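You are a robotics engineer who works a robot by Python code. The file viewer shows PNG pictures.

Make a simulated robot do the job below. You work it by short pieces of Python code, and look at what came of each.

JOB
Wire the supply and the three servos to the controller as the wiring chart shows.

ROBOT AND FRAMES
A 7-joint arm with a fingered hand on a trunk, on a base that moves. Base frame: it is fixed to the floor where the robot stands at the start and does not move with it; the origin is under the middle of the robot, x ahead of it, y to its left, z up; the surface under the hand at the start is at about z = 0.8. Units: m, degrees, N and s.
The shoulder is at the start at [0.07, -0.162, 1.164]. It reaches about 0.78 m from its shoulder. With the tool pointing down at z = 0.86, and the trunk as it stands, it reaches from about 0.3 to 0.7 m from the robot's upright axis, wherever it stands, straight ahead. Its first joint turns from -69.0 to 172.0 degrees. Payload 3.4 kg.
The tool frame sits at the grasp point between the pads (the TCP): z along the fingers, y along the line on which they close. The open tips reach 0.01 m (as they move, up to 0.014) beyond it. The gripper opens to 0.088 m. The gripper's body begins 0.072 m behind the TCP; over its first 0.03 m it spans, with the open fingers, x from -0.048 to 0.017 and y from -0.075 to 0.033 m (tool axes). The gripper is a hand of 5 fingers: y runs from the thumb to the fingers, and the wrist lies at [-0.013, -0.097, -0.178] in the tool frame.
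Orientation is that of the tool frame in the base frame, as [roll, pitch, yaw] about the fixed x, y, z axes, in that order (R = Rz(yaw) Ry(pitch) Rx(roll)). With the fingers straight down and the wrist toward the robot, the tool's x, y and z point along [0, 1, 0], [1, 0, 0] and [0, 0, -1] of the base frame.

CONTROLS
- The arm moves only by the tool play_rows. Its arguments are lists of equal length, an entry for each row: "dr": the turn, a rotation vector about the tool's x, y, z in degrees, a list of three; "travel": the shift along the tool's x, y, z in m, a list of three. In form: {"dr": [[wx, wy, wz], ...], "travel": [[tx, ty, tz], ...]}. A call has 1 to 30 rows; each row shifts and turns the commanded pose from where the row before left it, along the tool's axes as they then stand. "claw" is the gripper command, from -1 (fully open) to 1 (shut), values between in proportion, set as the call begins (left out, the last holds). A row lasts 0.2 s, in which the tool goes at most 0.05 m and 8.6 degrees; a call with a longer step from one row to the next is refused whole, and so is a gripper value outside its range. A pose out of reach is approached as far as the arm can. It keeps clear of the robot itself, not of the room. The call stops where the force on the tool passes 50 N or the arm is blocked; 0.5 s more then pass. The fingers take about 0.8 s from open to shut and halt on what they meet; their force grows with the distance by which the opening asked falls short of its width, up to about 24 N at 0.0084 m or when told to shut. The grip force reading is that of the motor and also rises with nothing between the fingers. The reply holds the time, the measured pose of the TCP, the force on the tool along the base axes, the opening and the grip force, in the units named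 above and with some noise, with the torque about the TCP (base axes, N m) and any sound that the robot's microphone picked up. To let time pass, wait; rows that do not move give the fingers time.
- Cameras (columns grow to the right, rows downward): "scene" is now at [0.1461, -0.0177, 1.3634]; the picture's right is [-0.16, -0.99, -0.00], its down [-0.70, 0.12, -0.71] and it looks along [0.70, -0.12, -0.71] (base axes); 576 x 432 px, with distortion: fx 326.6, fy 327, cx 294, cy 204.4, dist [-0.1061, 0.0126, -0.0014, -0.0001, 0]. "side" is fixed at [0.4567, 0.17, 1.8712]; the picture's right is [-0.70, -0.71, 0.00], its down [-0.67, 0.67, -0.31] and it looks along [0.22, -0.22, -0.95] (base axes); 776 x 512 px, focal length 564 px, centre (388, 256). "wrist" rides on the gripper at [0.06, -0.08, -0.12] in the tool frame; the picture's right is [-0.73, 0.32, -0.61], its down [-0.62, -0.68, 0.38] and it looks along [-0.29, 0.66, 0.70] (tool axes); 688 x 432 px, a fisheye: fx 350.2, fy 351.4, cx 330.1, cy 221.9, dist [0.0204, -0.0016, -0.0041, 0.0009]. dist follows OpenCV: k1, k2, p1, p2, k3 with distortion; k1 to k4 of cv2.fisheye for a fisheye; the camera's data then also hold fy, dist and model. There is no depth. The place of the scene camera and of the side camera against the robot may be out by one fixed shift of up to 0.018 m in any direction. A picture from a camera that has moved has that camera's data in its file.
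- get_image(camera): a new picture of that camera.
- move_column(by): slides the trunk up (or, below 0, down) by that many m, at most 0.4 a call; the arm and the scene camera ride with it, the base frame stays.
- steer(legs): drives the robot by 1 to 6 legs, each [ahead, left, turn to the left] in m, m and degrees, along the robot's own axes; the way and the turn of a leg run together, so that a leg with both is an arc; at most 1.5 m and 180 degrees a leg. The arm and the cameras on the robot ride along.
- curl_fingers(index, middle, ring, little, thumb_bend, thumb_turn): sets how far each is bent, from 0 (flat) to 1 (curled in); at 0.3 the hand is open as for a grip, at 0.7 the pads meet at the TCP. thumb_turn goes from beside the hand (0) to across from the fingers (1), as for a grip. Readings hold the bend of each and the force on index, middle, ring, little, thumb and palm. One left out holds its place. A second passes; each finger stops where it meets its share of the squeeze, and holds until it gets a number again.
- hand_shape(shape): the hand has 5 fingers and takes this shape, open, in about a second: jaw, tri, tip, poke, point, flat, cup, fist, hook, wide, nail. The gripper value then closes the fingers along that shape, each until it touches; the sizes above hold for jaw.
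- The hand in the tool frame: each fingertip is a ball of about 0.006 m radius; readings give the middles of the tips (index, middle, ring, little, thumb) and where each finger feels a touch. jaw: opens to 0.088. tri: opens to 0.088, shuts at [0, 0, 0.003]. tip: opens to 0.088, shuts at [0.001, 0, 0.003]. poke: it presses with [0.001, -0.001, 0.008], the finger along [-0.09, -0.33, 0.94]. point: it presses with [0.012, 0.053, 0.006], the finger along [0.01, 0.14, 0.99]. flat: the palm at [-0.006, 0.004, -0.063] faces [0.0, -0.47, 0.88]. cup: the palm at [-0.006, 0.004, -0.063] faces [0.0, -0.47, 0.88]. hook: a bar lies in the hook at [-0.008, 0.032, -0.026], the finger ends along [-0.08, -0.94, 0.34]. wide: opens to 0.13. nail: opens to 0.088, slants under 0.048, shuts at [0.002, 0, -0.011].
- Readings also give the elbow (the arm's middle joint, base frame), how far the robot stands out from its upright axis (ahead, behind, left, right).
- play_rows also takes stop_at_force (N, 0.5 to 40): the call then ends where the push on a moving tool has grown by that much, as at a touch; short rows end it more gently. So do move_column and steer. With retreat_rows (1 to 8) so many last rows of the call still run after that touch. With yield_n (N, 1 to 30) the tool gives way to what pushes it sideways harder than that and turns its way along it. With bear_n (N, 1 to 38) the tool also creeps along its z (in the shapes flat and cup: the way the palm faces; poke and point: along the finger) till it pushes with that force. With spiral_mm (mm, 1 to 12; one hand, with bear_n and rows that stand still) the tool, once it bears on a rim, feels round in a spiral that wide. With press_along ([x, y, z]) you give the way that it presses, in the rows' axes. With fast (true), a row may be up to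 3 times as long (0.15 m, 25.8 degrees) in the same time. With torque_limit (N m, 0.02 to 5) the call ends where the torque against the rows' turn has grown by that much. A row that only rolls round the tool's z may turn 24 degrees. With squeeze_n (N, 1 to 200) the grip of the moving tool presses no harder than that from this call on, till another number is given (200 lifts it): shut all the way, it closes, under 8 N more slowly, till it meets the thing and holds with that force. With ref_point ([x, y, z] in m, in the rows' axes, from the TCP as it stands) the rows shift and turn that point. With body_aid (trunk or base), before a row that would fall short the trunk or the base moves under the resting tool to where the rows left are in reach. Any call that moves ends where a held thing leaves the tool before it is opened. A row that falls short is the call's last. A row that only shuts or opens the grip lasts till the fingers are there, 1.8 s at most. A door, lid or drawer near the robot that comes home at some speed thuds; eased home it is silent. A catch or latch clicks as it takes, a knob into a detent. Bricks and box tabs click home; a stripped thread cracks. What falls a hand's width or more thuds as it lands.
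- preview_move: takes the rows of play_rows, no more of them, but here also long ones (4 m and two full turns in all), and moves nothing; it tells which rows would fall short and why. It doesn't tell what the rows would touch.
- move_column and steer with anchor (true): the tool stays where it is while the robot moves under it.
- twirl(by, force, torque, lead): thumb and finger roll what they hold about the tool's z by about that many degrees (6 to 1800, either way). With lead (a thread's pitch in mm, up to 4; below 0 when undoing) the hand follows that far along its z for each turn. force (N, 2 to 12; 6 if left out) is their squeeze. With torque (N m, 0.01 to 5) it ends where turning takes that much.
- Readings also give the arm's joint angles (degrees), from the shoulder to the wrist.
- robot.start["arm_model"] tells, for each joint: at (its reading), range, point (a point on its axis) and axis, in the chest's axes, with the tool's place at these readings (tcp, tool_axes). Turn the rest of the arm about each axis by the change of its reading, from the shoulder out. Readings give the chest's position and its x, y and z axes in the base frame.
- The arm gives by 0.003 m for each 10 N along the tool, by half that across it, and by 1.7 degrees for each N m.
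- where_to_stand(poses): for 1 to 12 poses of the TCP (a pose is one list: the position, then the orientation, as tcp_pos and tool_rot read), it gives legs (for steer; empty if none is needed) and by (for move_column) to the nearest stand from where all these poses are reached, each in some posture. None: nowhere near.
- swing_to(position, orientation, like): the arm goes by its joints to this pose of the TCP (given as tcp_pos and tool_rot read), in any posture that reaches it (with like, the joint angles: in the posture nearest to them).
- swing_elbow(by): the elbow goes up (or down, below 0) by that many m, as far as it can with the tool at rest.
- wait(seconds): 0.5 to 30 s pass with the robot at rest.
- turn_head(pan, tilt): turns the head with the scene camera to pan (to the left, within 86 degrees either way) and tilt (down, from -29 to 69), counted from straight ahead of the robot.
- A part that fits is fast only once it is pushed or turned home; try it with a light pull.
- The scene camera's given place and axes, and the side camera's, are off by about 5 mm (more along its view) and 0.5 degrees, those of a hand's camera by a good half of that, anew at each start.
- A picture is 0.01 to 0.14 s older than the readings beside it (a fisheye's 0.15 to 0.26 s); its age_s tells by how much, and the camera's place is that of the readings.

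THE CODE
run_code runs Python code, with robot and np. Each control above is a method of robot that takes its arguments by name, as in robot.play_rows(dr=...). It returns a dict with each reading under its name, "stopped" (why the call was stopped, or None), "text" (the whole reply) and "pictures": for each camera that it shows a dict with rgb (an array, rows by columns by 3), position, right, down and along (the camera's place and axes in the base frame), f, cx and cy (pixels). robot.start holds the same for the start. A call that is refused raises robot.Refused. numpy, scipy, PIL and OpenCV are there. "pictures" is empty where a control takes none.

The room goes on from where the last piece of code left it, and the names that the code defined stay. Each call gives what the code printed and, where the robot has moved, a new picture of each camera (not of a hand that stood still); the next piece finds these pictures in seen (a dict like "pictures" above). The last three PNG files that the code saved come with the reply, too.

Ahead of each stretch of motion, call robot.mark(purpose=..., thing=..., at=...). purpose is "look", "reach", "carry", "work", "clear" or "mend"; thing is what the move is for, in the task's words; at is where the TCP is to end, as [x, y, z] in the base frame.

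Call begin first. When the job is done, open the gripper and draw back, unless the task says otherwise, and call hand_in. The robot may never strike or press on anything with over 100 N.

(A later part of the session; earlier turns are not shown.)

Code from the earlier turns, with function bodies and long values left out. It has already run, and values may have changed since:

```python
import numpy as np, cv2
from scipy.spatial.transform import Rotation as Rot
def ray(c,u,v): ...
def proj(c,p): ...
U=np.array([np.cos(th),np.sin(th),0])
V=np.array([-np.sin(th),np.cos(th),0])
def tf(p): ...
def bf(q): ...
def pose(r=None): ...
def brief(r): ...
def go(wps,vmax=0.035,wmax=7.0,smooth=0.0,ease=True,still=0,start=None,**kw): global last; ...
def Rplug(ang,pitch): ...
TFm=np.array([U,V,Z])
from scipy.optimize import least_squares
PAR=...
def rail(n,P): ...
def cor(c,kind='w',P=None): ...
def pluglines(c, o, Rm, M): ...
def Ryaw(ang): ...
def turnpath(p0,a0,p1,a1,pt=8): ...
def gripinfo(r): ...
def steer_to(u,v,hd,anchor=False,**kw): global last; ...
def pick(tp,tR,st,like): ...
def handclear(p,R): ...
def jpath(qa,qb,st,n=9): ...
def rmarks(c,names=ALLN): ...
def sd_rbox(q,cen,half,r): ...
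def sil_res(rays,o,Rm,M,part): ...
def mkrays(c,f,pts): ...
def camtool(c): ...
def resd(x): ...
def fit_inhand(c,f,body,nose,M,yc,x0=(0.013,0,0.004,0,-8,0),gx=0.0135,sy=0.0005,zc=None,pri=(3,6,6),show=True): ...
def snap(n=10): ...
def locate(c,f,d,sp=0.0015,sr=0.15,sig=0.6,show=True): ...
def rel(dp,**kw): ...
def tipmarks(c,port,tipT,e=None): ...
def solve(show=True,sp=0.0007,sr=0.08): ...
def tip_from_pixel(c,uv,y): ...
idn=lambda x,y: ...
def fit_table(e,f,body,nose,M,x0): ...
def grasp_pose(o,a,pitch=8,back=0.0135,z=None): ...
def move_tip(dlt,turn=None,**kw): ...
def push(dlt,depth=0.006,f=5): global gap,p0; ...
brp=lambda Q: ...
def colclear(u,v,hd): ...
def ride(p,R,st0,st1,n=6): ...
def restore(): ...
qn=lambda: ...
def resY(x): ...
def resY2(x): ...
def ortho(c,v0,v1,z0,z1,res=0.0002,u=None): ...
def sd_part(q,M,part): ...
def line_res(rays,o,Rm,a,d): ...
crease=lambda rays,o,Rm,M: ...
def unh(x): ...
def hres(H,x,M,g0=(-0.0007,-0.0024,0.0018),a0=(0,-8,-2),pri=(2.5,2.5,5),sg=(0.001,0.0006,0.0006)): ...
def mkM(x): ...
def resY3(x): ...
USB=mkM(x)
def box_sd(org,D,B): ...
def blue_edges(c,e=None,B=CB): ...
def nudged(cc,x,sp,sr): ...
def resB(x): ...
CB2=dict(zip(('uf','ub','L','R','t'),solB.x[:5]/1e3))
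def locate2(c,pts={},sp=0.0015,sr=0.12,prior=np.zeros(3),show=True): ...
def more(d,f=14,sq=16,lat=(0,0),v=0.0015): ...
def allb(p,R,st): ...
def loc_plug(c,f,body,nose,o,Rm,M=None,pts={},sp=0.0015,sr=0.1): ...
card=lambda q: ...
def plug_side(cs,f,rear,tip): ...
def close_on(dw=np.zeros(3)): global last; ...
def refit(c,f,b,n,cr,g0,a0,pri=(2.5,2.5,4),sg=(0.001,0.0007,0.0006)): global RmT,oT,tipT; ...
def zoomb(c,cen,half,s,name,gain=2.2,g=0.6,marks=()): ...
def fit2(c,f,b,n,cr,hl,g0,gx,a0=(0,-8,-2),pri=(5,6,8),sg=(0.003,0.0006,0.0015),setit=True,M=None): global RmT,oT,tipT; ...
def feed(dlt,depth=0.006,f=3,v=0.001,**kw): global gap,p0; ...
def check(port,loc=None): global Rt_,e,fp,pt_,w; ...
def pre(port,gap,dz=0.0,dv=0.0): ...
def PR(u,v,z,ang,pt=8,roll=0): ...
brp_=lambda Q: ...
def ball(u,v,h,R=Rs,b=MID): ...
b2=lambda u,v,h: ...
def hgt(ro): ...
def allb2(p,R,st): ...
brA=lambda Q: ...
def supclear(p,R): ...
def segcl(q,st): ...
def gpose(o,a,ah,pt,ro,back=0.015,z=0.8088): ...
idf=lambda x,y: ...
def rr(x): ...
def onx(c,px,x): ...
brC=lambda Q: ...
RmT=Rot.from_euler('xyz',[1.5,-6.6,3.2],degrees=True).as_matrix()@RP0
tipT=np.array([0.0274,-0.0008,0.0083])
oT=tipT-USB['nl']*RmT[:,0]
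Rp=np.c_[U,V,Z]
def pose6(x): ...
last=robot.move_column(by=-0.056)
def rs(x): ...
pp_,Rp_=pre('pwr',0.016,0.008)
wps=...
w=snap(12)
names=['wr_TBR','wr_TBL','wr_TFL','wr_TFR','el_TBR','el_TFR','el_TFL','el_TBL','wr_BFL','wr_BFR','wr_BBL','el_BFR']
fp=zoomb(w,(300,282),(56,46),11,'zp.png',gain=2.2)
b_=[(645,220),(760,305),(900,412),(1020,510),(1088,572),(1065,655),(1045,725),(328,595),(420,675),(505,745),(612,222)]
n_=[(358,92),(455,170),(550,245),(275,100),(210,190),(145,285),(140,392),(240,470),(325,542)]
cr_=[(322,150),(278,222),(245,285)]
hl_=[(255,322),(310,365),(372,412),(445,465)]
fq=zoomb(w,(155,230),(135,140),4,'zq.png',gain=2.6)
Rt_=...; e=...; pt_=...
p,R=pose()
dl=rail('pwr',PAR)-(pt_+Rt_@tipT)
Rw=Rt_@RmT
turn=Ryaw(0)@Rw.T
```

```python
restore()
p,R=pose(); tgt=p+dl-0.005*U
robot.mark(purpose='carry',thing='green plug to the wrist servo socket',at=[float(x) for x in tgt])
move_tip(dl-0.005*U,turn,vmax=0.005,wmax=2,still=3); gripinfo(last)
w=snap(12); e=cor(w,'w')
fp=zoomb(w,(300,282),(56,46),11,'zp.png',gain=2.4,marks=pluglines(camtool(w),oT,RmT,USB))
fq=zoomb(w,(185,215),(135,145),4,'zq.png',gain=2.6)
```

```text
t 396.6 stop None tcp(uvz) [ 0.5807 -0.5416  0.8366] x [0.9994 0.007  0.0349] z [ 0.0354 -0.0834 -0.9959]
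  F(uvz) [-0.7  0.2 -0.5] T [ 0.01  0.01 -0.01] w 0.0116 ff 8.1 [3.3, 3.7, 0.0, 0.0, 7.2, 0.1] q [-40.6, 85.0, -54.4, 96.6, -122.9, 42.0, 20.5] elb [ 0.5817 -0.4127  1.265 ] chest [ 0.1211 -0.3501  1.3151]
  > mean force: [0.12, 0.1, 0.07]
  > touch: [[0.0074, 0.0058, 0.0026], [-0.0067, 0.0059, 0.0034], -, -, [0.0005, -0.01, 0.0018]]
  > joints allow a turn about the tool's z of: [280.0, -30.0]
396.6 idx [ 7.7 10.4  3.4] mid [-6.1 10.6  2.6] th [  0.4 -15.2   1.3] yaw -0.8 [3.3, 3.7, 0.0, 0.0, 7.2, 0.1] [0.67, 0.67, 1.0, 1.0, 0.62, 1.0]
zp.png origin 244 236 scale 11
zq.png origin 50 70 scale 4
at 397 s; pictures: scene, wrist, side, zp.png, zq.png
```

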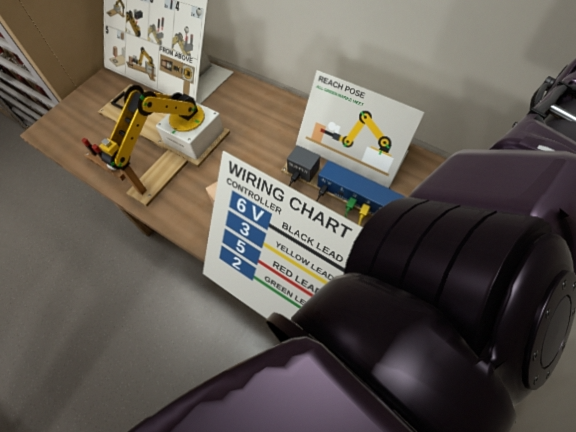

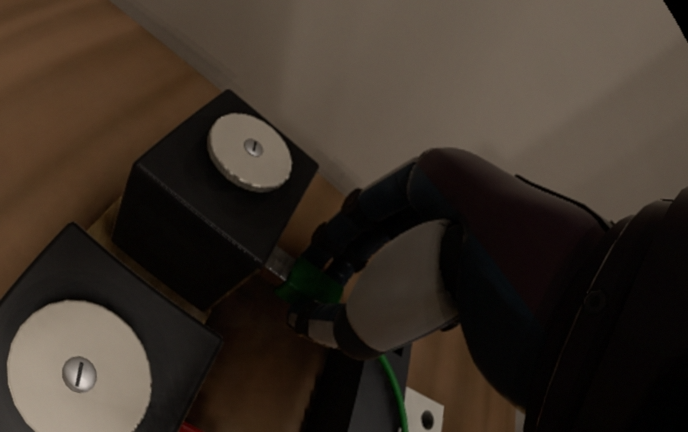

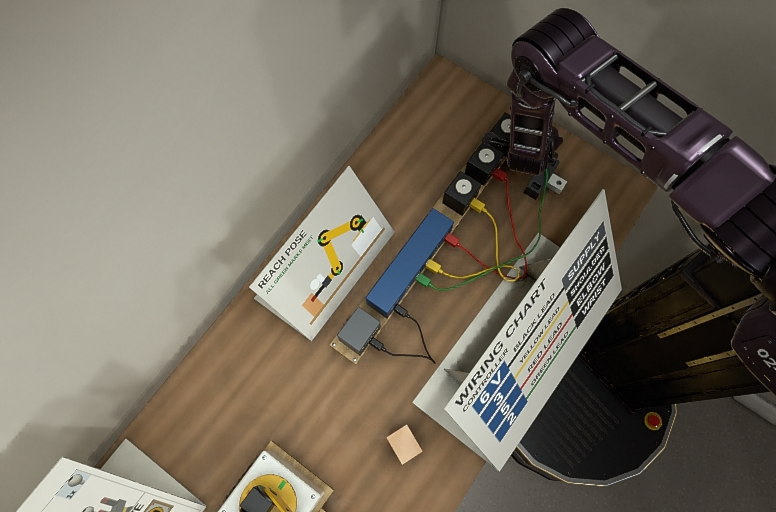

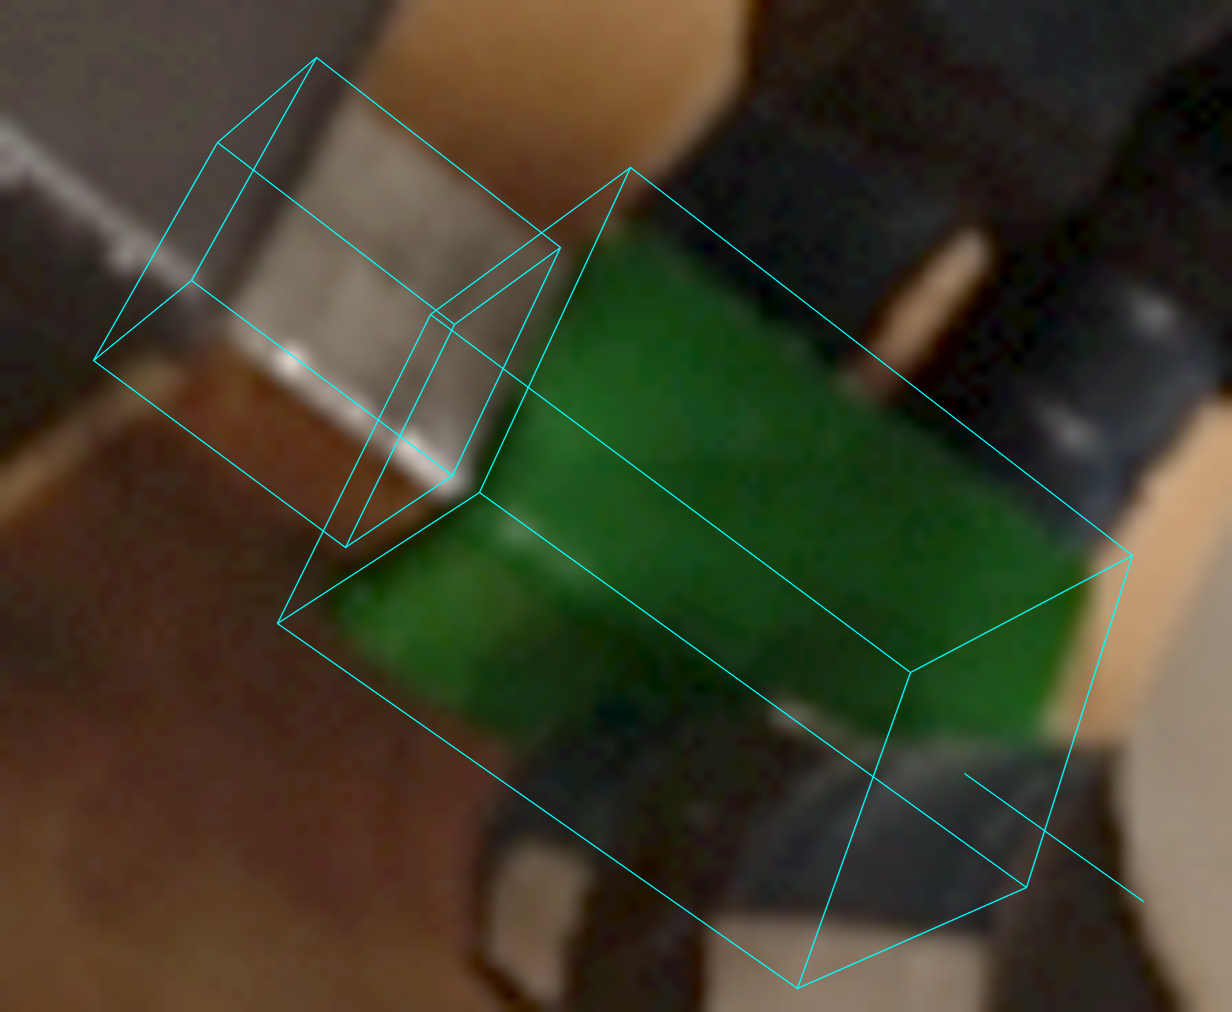

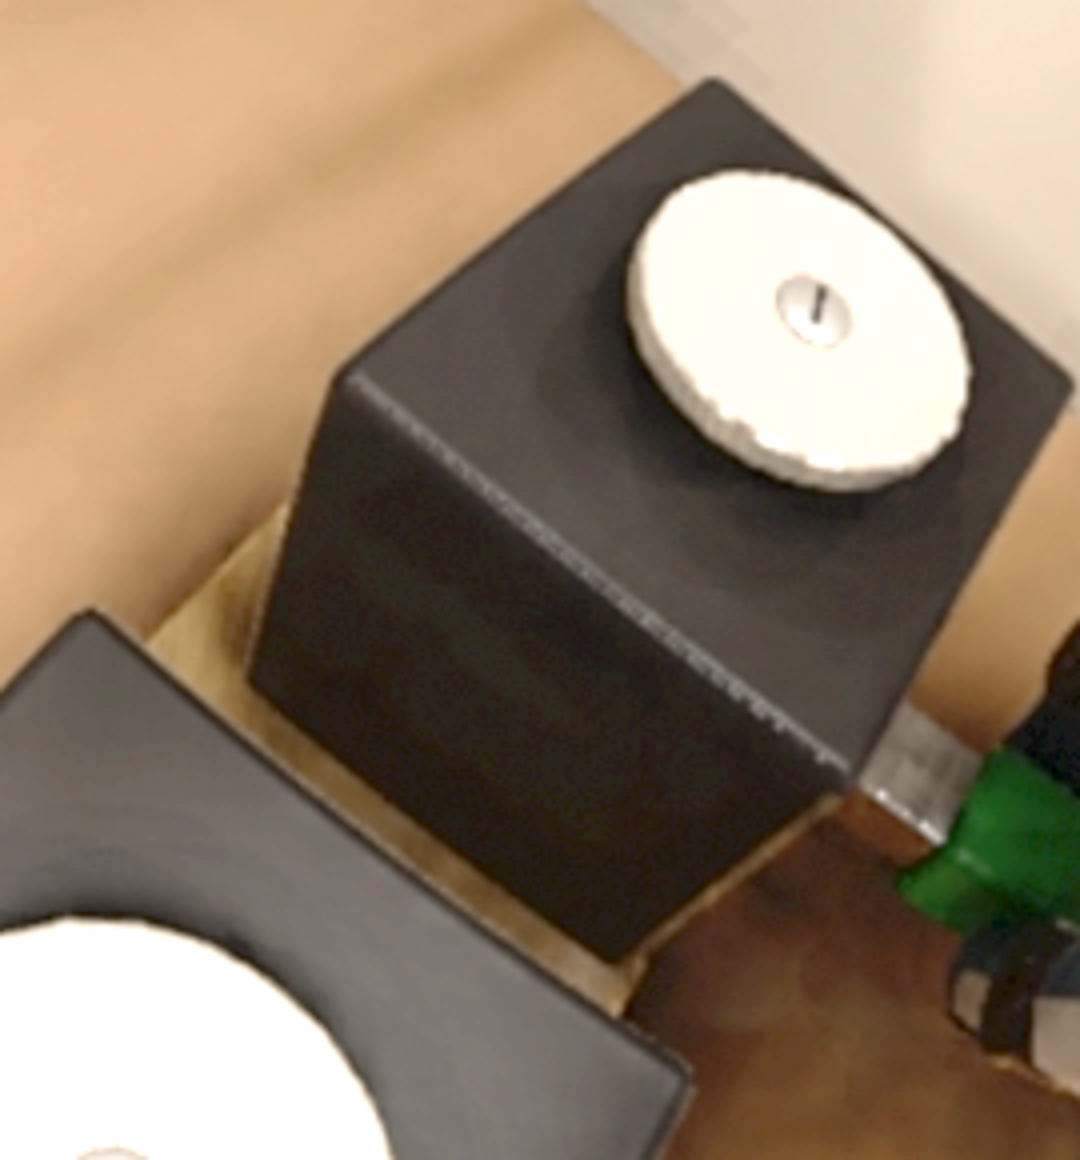

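```python
restore()
e,pt_,Rt_=locate(w,fq,{'wr_TBR':(715,73),'wr_TFR':(1077,382),'wr_TFL':(851,793),'wr_TBL':(337,372),'wr_BBL':(247,680),'wr_BFL':(612,966),'el_TBR':(89,603),'el_TFR':(696,1075)},sp=0.002,sr=0.2)
p,R=pose(); print('cam-reading',tf(pt_-p))
s=fit2(w,fp,[(648,226),(760,308),(900,415),(1088,574),(1065,657),(1045,727),(332,602),(420,682),(505,750),(612,228)],[(365,100),(455,175),(545,248),(215,460),(325,548)],[(322,156),(278,228),(245,291)],[(288,360),(350,408),(405,447),(450,483)],(0.0007,-0.0024,0.0026),0.0145,a0=(5,-2,0),pri=(2,2,2),sg=(0.0005,0.0005,0.0005))
dl=rail('pwr',PAR)-(pt_+Rt_@tipT); print('tip to port',tf(dl)*1e3)
Rw=Rt_@RmT; print('axis',tf(Rw[:,0]),'side',tf(Rw[:,1]))
```

```text
camera shift uvz mm [ 0.82  1.21 -1.08] turn [-0.39  0.01 -0.03] res px [-0.2  1.2 -0.4  0.4  0.4 -3.1  1.  -0.7  0.2 -1.8  2.9 -0.6 -1.1  1.4
 -0.9  1.4]
cam-reading [ 0.0013  0.0008 -0.0014]
[15.2 -2.6  2.8  3.7 -1.2 -0.4] ± [0.2 0.3 0.4 0.8 0.8 0.7] rms 1.0 grip [ 0.0007 -0.0025  0.0025] tip [ 0.0273 -0.0027  0.0031]
tip to port [ 5.3508 -1.1323  0.3469]
axis [0.9998 0.0119 0.0134] side [-0.0116  0.9996 -0.0242]
at 397 s; pictures: none, as the robot has not moved
```

```python
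restore()
print(CB2)
from scipy.ndimage import map_coordinates
def edge_pts(c,e,pairs,n=14,rng=5):
    img=np.log(c['rgb'].astype(float).mean(2)+8); out=[]
    for a,b,lo,hi in pairs:
        A,B=rail(a,PAR),rail(b,PAR)
        for t in np.linspace(lo,hi,n):
            P=A+(B-A)*t; uv=np.array(proj(e,P)); d=np.array(proj(e,P+(B-A)*0.01))-uv; d/=np.linalg.norm(d); nn=np.array([-d[1],d[0]])
            if not(8<uv[0]<680 and 8<uv[1]<424): continue
            ss=np.arange(-rng,rng+0.01,0.25)
            lin=c['rgb'].astype(float).mean(2)
            pr=np.mean([map_coordinates(lin,[(uv[1]+ss*nn[1]+k*d[1]),(uv[0]+ss*nn[0]+k*d[0])],order=3) for k in(-1.5,0,1.5)],0)
            g=np.abs(np.gradient(pr)); i=np.argmax(g[2:-2])+2
            wv=np.clip(g[max(i-5,0):i+6]-0.5*g[i],0,None); sp_=(ss[max(i-5,0):i+6]*wv).sum()/wv.sum()
            out.append((uv+sp_*nn,a[:2],g[i]))
    return out
pairs=[('wr_TBL','wr_TBR',0.1,0.9),('wr_TBR','wr_TFR',0.1,0.9),('wr_TFR','wr_TFL',0.1,0.7),('wr_TBL','wr_BBL',0.1,0.85),('wr_BBL','wr_BFL',0.1,0.9),('wr_TFL','wr_BFL',0.2,0.9),('el_TBR','el_TFR',0.1,0.8),('el_TBR','el_TBL',0.05,0.4),('el_TFR','el_TFL',0.05,0.4)]
EP=edge_pts(w,e,pairs)
zoomb(w,(160,250),(160,170),3,'zq.png',gain=2.6,marks=[x[0] for x in EP])
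print(np.round([x[2] for x in EP],1))
```

```text
{'uf': np.float64(0.6139627923823373), 'ub': np.float64(0.6631080348234126), 'L': np.float64(-0.08945058048912577), 'R': np.float64(-0.3089495468817385), 't': np.float64(0.8631642507774802), 'r': 0.002}
zq.png origin 0 80 scale 3
[ 4.3  4.3  4.5  4.3  4.5  4.7  4.7  4.6  4.8  4.8  4.6  4.7  4.5  4.3
  5.4  5.8  6.   6.1  9.9 10.  10.3 10.6  9.5  9.3  6.   5.7  5.8  5.5
  4.   4.6  4.   4.1  4.1  3.7  3.6  3.7  3.9  3.5  3.2  2.9  2.5  2.5
  4.5  3.7  4.1  3.6  2.7  4.4  4.6  3.3  2.3  1.9  1.7  1.9  1.7  1.5
  1.4  1.6  1.4  2.1  1.8  1.7  1.9  1.4  1.8  1.5  1.3  1.8  2.   3.1
  1.4  1.8  1.7  1.4  1.5  1.9  2.3  1.8  1.6  1.6  1.8  1.3  1.1  0.9
  4.4  4.6  4.1  3.3  2.7  3.2  2.8  2.8  2.6  2.6  2.2  2.6  2.5  3.3
  4.5  4.9  4.7  4.9  4.9  5.1  4.7  5.4  4.9  5.3  5.2  5.6  5.4  5.1
  1.1  1.1  1.2  1.2  1.2  1.2  1.9  1.6  1.8  2.8  1.7  1.8  2.   2.7]
at 397 s; pictures: zq.png
```

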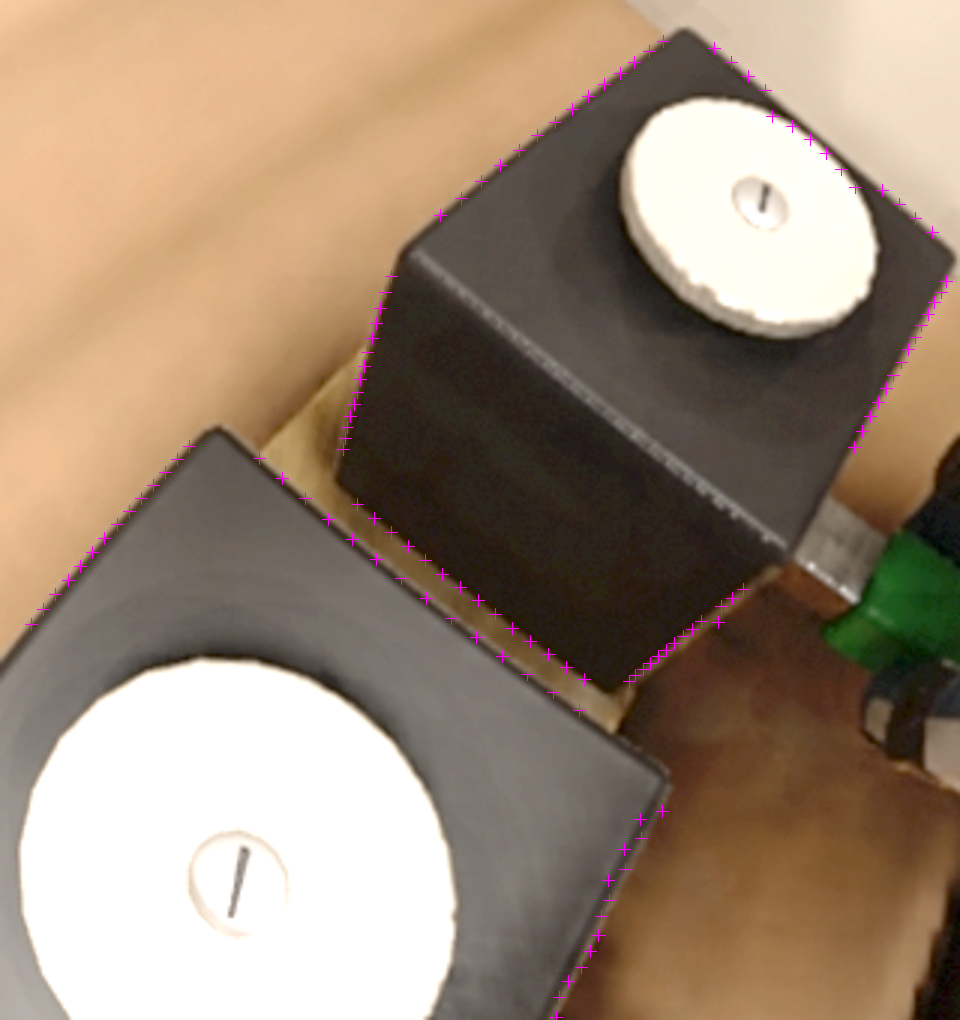

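```python
restore()
bad=set(range(17,25))|set(range(84,98))|set(range(112,119))
pts=[(x[0],x[1]) for i,x in enumerate(EP) if i not in set(range(17,24))|set(range(112,118))|{72,73}]
cc=cor(w); D=np.array([ray(cc,*x[0])[1] for x in pts]); isel=np.array([x[1]=='el' for x in pts])
def sv_sd(org,D,i,dd):
    o=TFm@org; Dl=D@TFm.T
    t0=(0.805-o[2])/Dl[:,2]; t1=(0.872-o[2])/Dl[:,2]
    ts=t1[:,None]+(t0-t1)[:,None]*np.linspace(0,1,500)[None]
    q=o+Dl[:,None]*ts[...,None]; q[...,0]+=np.sin(np.radians(PAR['th']))*(q[...,1]+0.25)
    vc=PAR['sh_L']-PAR['sv_d']*2-PAR['sv_w']/2+(PAR['sv_d']+dd[3])*(2-i)
    zb=PAR['zb']; t=PAR['sv_t']+dd[2]; r=0.0012+dd[4]
    s=sd_rbox(q,[(PAR['uf']+PAR['ub']+dd[1])/2,vc,(t+zb-0.01)/2],[(PAR['ub']-PAR['uf']+dd[1])/2,(PAR['sv_w']+dd[0])/2,(t-zb+0.01)/2],r)
    return np.maximum(s,zb-q[...,2]).min(1)
for sdim in (0.0001,0.0004,0.001):
    def res_(x):
        e2,Rn=nudged(cc,x[:6],0.002,0.2); Dn=D@Rn.T; dd=x[6:]*np.array([sdim,sdim,sdim,sdim,0.0005])
        return np.r_[sv_sd(e2['position'],Dn[~isel],2,dd)/0.0002,sv_sd(e2['position'],Dn[isel],1,dd)/0.0002,x]
    s=least_squares(res_,np.zeros(11)+1e-3,loss='soft_l1',f_scale=1.5,jac='3-point',diff_step=None,x_scale=1.0)
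    e2,_=nudged(cc,s.x[:6],0.002,0.2); ct=camtool(w); R2=np.c_[e2['right'],e2['down'],e2['along']]@np.c_[ct['right'],ct['down'],ct['along']].T; p2=e2['position']-R2@ct['position']
    print('dims mm',(s.x[6:]*np.array([sdim]*4+[0.0005])*1e3).round(2),'turn',(s.x[3:6]*0.2).round(2),'rms',np.sqrt(np.mean(s.fun**2)).round(2),'cam-reading',tf(p2-p).round(4),'tip to port',(tf(rail('pwr',PAR)-(p2+R2@tipT))*1e3).round(2))
```

```text
dims mm [ 0.49 -0.28  0.03 -0.29 -1.37] turn [-1.16  0.35 -0.07] rms 1.36 cam-reading [ 0.0011 -0.0003 -0.002 ] tip to port [5.62 0.04 1.25]
dims mm [ 0.09  0.15  2.41 -1.62  0.43] turn [-0.21  0.53 -0.05] rms 0.99 cam-reading [ 0.0012 -0.0004 -0.0007] tip to port [ 5.48  0.07 -0.13]
dims mm [-0.26  0.08  2.77 -1.9   0.34] turn [-0.13  0.54 -0.06] rms 0.78 cam-reading [ 0.0012 -0.0005 -0.0005] tip to port [ 5.51  0.18 -0.36]
at 397 s; pictures: none, as the robot has not moved
```

```python
restore()
p,R=pose()
robot.mark(purpose='work',thing='green plug into the wrist servo socket',at=[float(x) for x in p+bf([0.017,-0.0003,-0.0001])])
feed(bf([0.0054,-0.0003,-0.0001]),0.007,3,squeeze_n=14)
w=snap(12); e=cor(w,'w')
fp=zoomb(w,(300,282),(56,46),11,'zp.png',gain=2.6,marks=pluglines(camtool(w),oT,RmT,USB))
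```

```text
t 399.3 stop stopped in row 11: the force on the tool changed by as much as was asked; the commanded pose now lies on the row's line, as far along as the tool got tcp(uvz) [ 0.5881 -0.5404  0.835 ] x [0.9993 0.0052 0.0366] z [ 0.037  -0.0835 -0.9958]
  F(uvz) [-1.3  0.3  1.2] T [-0.01  0.    0.04] w 0.011 ff 14.3 [5.9, 6.8, 0.0, 0.0, 12.9, 0.1] q [-40.3, 85.2, -54.3, 95.1, -121.1, 41.4, 18.3] elb [ 0.5832 -0.4123  1.2678] chest [ 0.1207 -0.3505  1.3147]
  > touch: [[0.0074, 0.0067, 0.0027], [-0.0062, 0.0064, 0.0031], -, -, [-0.0003, -0.01, 0.0022]]
  > joints allow a turn about the tool's z of: [280.0, -40.0]
  > stopped in row 11: the force on the tool changed by as much as was asked; the commanded pose now lies on the row's line, as far along as the tool got
399.3 idx [ 7.7 10.4  3.4] mid [-6.1 10.6  2.6] th [  0.5 -14.1   2.1] yaw -0.8 [5.9, 6.8, 0.0, 0.0, 12.9, 0.1] [0.67, 0.67, 1.0, 1.0, 0.62, 1.0]
past the face mm 2.0
zp.png origin 244 236 scale 11
at 399 s; pictures: scene, wrist, side, zp.png
```

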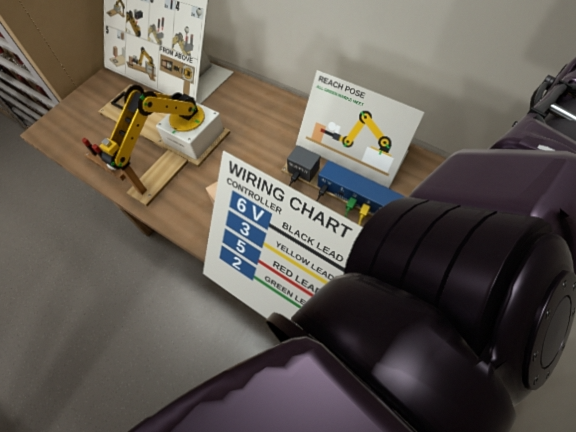

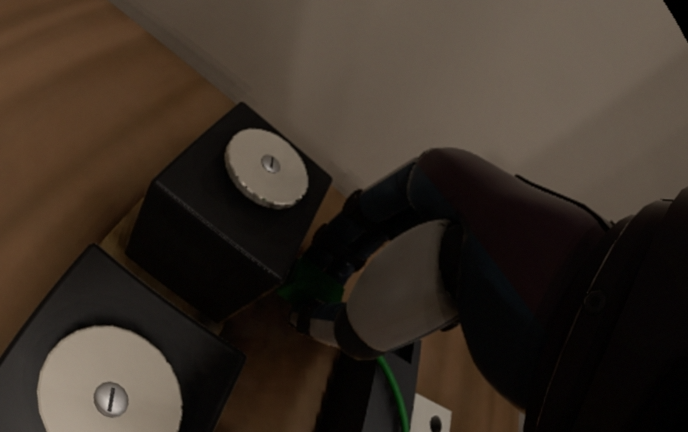

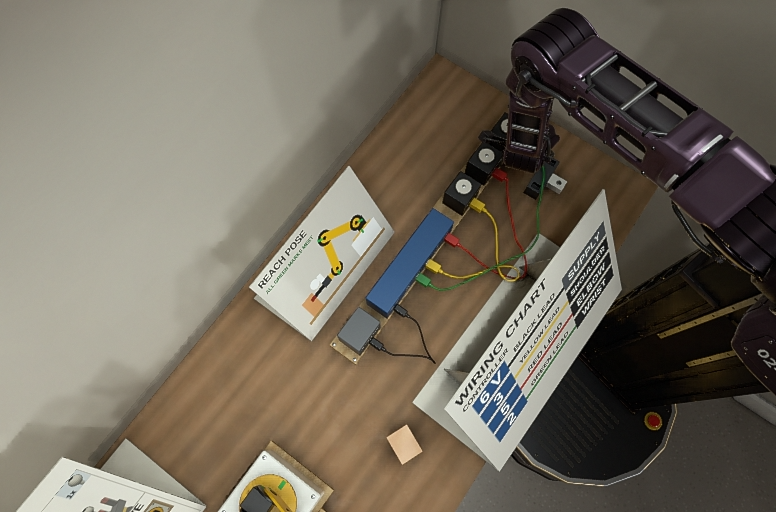

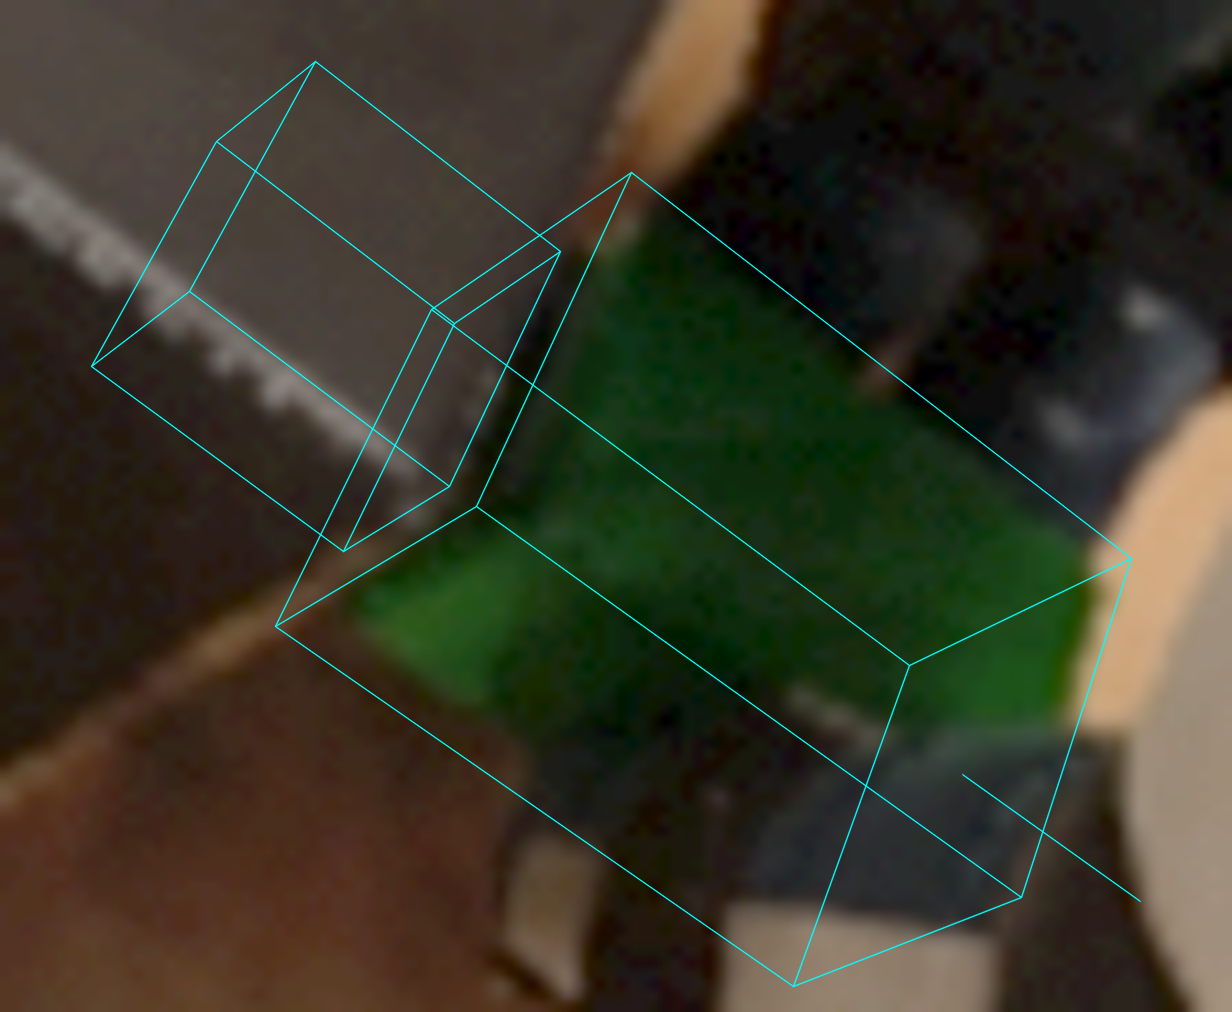

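```python
restore()
more(0.013,13,19,lat=(0,0.0003))
print([l for l in last['text'].split('\n') if 'heard' in l])
def loc_sv(w,e0=None):
    e0=e0 or cor(w,'w'); cc=cor(w)
    for it,rg in enumerate((9,4)):
        EP=edge_pts(w,e0,[('wr_TBL','wr_TBR',0.1,0.9),('wr_TBR','wr_TFR',0.04,0.2),('wr_TBR','wr_TFR',0.8,0.95),('wr_TFR','wr_TFL',0.05,0.3),('wr_TBL','wr_BBL',0.1,0.7),('el_TBR','el_TFR',0.05,0.3),('el_TBR','el_TBL',0.05,0.4)],n=8,rng=rg)
        D=np.array([ray(cc,*x[0])[1] for x in EP]); isel=np.array([x[1]=='el' for x in EP]); dd=np.array([-0.0001,0.0001,0.0026,-0.0018,0.0004])
        def res_(x):
            e2,Rn=nudged(cc,x,0.0015,0.15); Dn=D@Rn.T
            return np.r_[sv_sd(e2['position'],Dn[~isel],2,dd)/0.0002,sv_sd(e2['position'],Dn[isel],1,dd)/0.0002,x-np.r_[0,0,0,-1,3.5,-0.4]]
        s=least_squares(res_,np.zeros(6)+1e-3,loss='soft_l1',f_scale=1.5,jac='3-point'); e0,_=nudged(cc,s.x,0.0015,0.15)
    ct=camtool(w); R2=np.c_[e0['right'],e0['down'],e0['along']]@np.c_[ct['right'],ct['down'],ct['along']].T; p2=e0['position']-R2@ct['position']
    print('rms',np.sqrt(np.mean(s.fun**2)).round(2),'tcp by camera',tf(p2).round(4),'cam-reading',tf(p2-pose()[0]).round(4)); return e0,p2,R2
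w=snap(12); e,pt_,Rt_=loc_sv(w)
oW=rail('pwr',PAR); o_t=Rt_.T@(oW-pt_); R_t=Rt_.T@Rp; print('socket in tool',o_t)
fp=zoomb(w,(305,282),(62,50),10,'zp.png',gain=2.8,marks=pluglines(camtool(w),o_t,R_t,USB))
```

```text
t 401.6 stop None tcp(uvz) [ 0.5961 -0.5425  0.8359] x [0.9995 0.0052 0.0297] z [ 0.03   -0.0835 -0.9961]
  F(uvz) [-9.4 -0.   1.4] T [0.03 0.   0.08] w 0.011 ff 18.6 [8.1, 9.6, 0.1, 0.0, 18.3, 0.0] q [-40.0, 85.2, -54.3, 92.7, -117.9, 40.4, 14.3] elb [ 0.5826 -0.4105  1.2659] chest [ 0.1175 -0.3504  1.3151]
  > mean force: [-9.39, -2.03, 1.59]
  > touch: [[0.007, 0.0062, 0.002], [-0.0099, 0.0071, 0.0032], -, -, [-0.0025, -0.0099, 0.0017]]
  > joints allow a turn about the tool's z of: [280.0, -40.0]
401.6 idx [6.8 9.2 2.6] mid [-10.6   9.5   3.6] th [ -1.5 -13.5   2.1] yaw -1.0 [8.1, 9.6, 0.1, 0.0, 18.3, 0.0] [0.68, 0.66, 1.0, 1.0, 0.62, 1.0]
tcp past the first touch mm 10.0
[]
rms 1.85 tcp by camera [ 0.5978 -0.5451  0.835 ] cam-reading [ 0.0017 -0.0026 -0.0009]
socket in tool [ 0.0169 -0.0059  0.0019]
zp.png origin 243 232 scale 10
at 402 s; pictures: scene, wrist, side, zp.png
```

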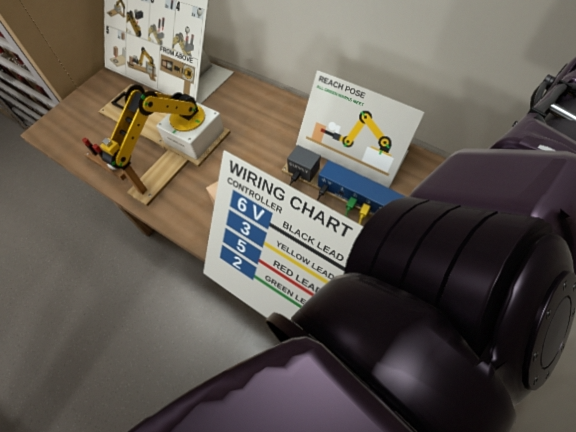

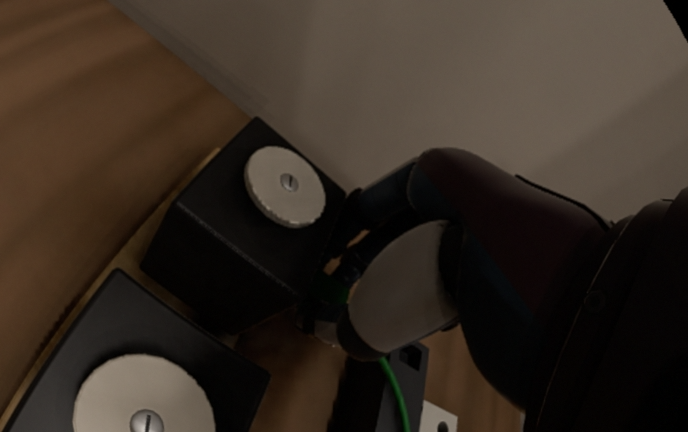

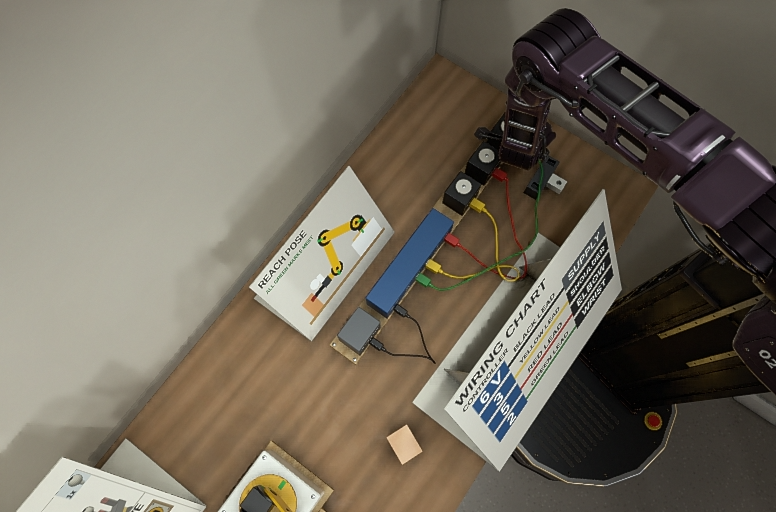

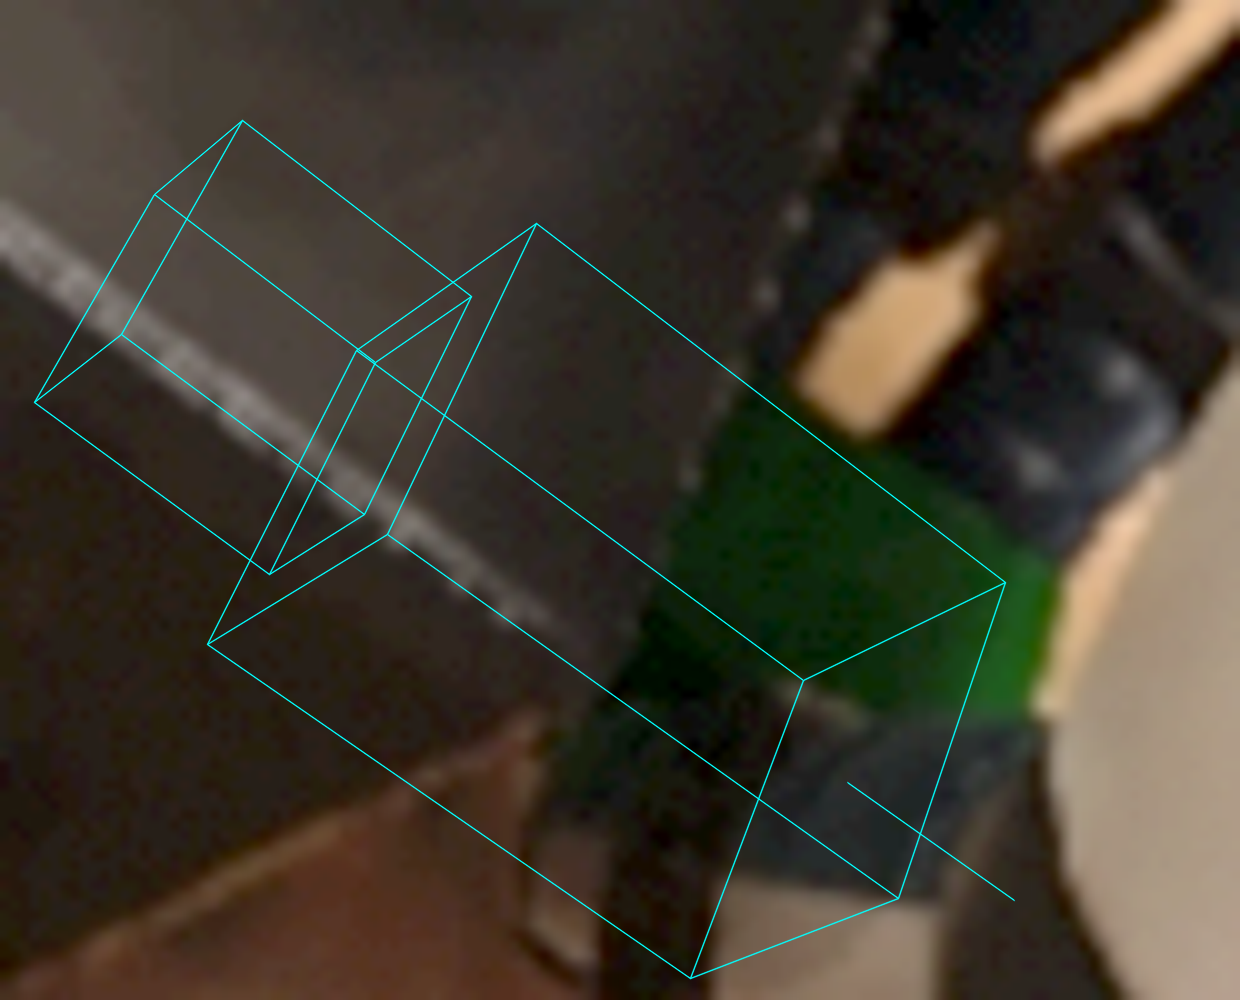

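```python
restore()
p,R=pose()
R2=Rot.from_rotvec(V*np.radians(-5)).as_matrix()@R
go([(p+bf([0.002,-0.0002,0.0002]),R2),(p+bf([0.011,-0.0008,0.0002]),R2)],vmax=0.0012,wmax=1.7,ease=False,stop_at_force=10,still=2,squeeze_n=22); gripinfo(last)
w=snap(12); e,pt_,Rt_=loc_sv(w)
o_t=Rt_.T@(oW-pt_); R_t=Rt_.T@Rp; print('socket in tool',o_t)
fp=zoomb(w,(305,282),(62,50),10,'zp.png',gain=2.8,marks=pluglines(camtool(w),o_t,R_t,USB))
```

```text
t 404.4 stop None tcp(uvz) [ 0.6026 -0.5403  0.836 ] x [0.9936 0.0052 0.1132] z [ 0.1133 -0.0796 -0.9904]
  F(uvz) [-14.9   3.2   0.8] T [ 0.01 -0.06 -0.04] w 0.0109 ff 22.2 [15.0, 10.2, 0.0, 0.0, 22.3, 0.1] q [-40.2, 84.7, -54.1, 93.5, -124.6, 42.0, 22.8] elb [ 0.5828 -0.4138  1.2616] chest [ 0.1176 -0.349   1.3156]
  > mean force: [-15.38, 0.64, 0.68]
  > touch: [[0.0052, 0.0058, 0.0032], [-0.0124, 0.0053, 0.0016], -, -, [-0.0036, -0.0102, 0.0019]]
  > joints allow a turn about the tool's z of: [280.0, -30.0]
  > heard: snap
404.4 idx [4.7 8.7 3. ] mid [-11.8   8.1   2.1] th [ -3.1 -14.4   1.8] yaw 2.1 [15.0, 10.2, 0.0, 0.0, 22.3, 0.1] [0.69, 0.68, 1.0, 1.0, 0.62, 1.0]
rms 2.44 tcp by camera [ 0.6051 -0.5448  0.8347] cam-reading [ 0.0024 -0.0045 -0.0013]
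socket in tool [ 0.0095 -0.0056  0.0023]
zp.png origin 243 232 scale 10
at 404 s; pictures: scene, wrist, side, zp.png
```

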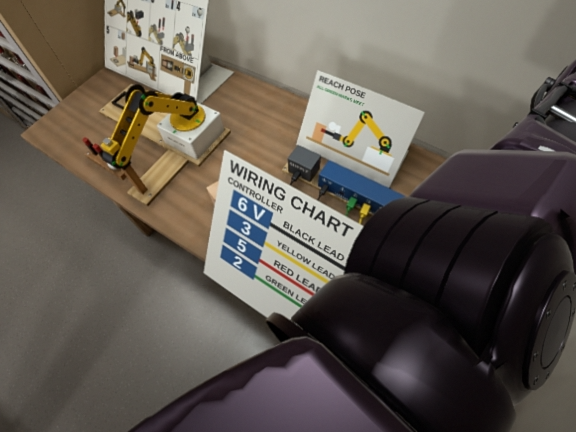

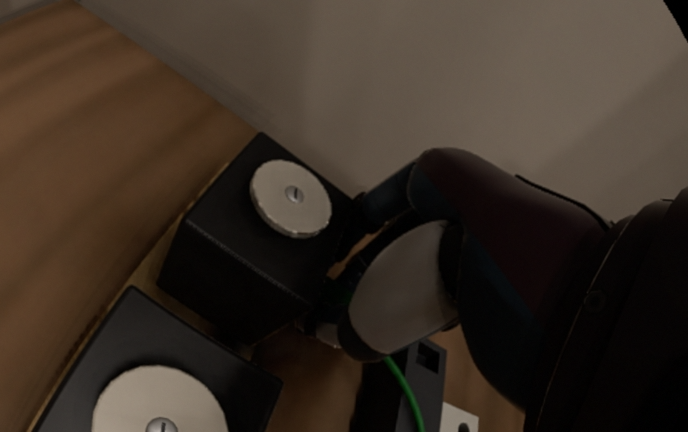

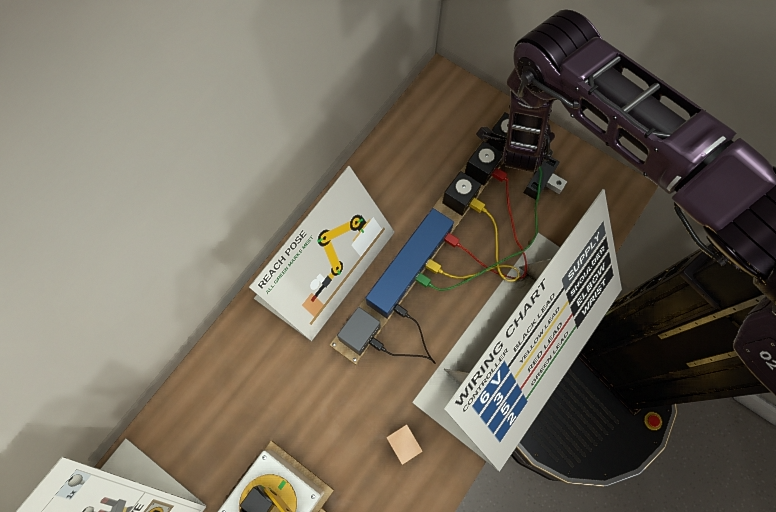

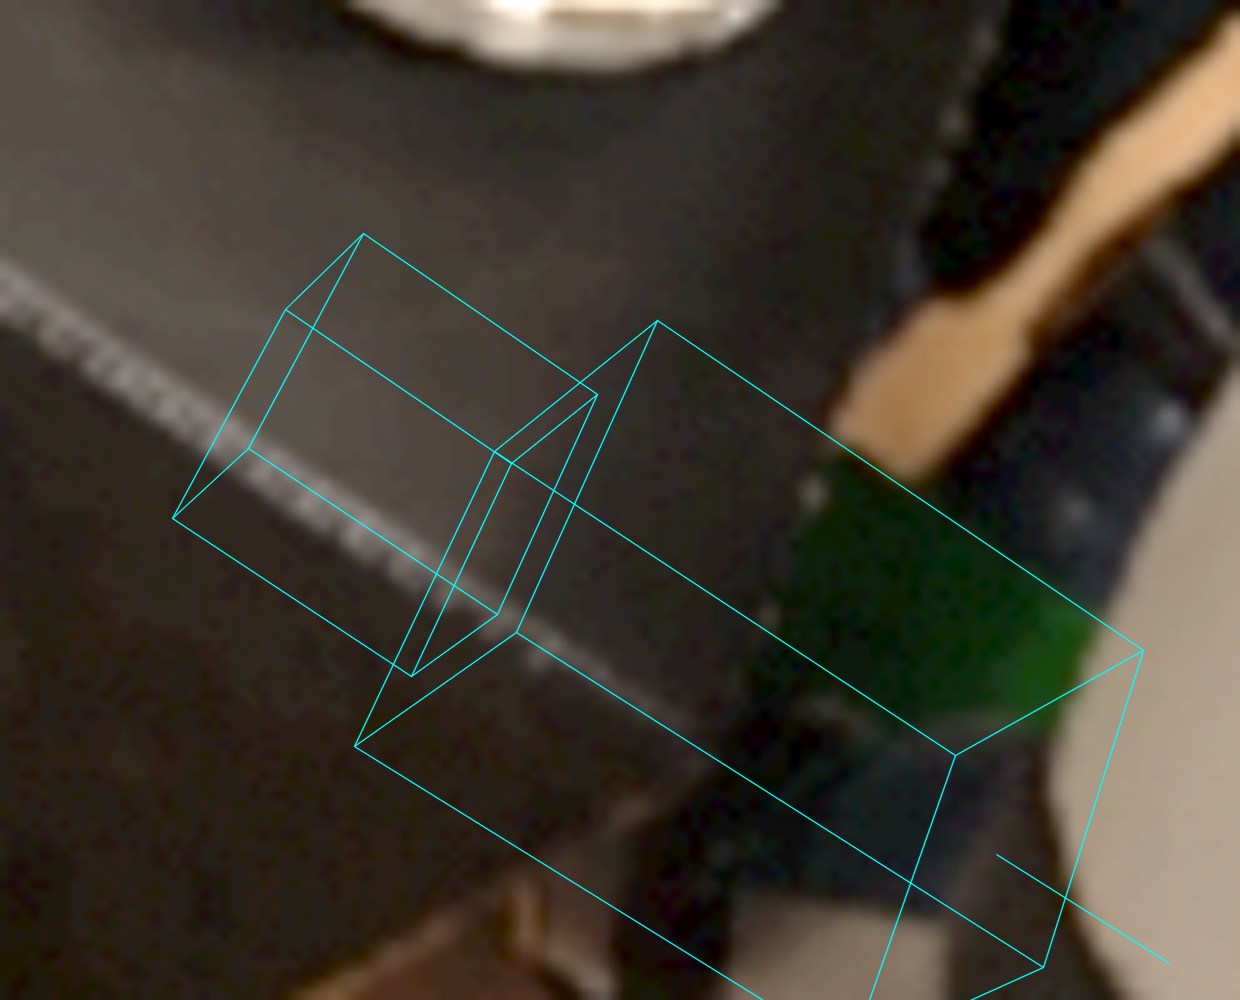

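```python
restore()
p,R=pose()
robot.mark(purpose='clear',thing='green plug in the wrist servo',at=[float(x) for x in bf([0.568,-0.515,0.905])])
steps=[[-0.005,0,0],[-0.005,0.0005,0],[-0.003,0.0005,0.001],[-0.001,0,0.004],[-0.001,0,0.009],[-0.003,0.001,0.014],[-0.006,0.005,0.015],[-0.008,0.008,0.013],[-0.007,0.007,0.009],[-0.003,0.003,0.004]]
tr=[[float(x) for x in R.T@bf(s_)] for s_ in steps]+[[0,0,0]]*2
last=robot.play_rows(dr=[[0,0,0]]*len(tr),travel=tr,claw=0.3); brief(last); gripinfo(last)
w=snap(12); e=cor(w,'w'); print('camera',tf(e['position']))
c2=proj(e,rail('pwr',PAR)-0.005*U)
fp=zoomb(w,(int(c2[0]),int(c2[1])),(60,50),10,'zp.png',gain=2.8)
zoomb(w,(344,216),(344,216),2,'zw.png',gain=1.9)
```

```text
t 406.9 stop None tcp(uvz) [ 0.5696 -0.5172  0.9039] x [0.9929 0.0069 0.1184] z [ 0.1186 -0.0829 -0.9895]
  F(uvz) [-0.1  0.5  0.3] T [ 0.04 -0.02  0.03] w 0.03 ff 0.1 [0.0, 0.0, 0.1, 0.0, 0.1, 0.0] q [-42.6, 99.0, -57.8, 115.8, -133.2, 42.8, 42.8] elb [ 0.5993 -0.3656  1.3223] chest [ 0.1213 -0.35    1.3144]
  > mean force: [-0.29, 0.17, 0.43]
  > joints allow a turn about the tool's z of: [240.0, -30.0]
406.9 idx [ 6.8 21.1  4.2] mid [-9.  21.2  2.9] th [  0.4 -22.3   1.8] yaw -0.4 [0.0, 0.0, 0.1, 0.0, 0.1, 0.0] [0.56, 0.56, 0.95, 0.96, 0.56, 1.0]
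camera [ 0.6129 -0.43    1.0193]
zp.png origin 155 216 scale 10
zw.png origin 0 0 scale 2
at 407 s; pictures: scene, wrist, side, zp.png, zw.png
```

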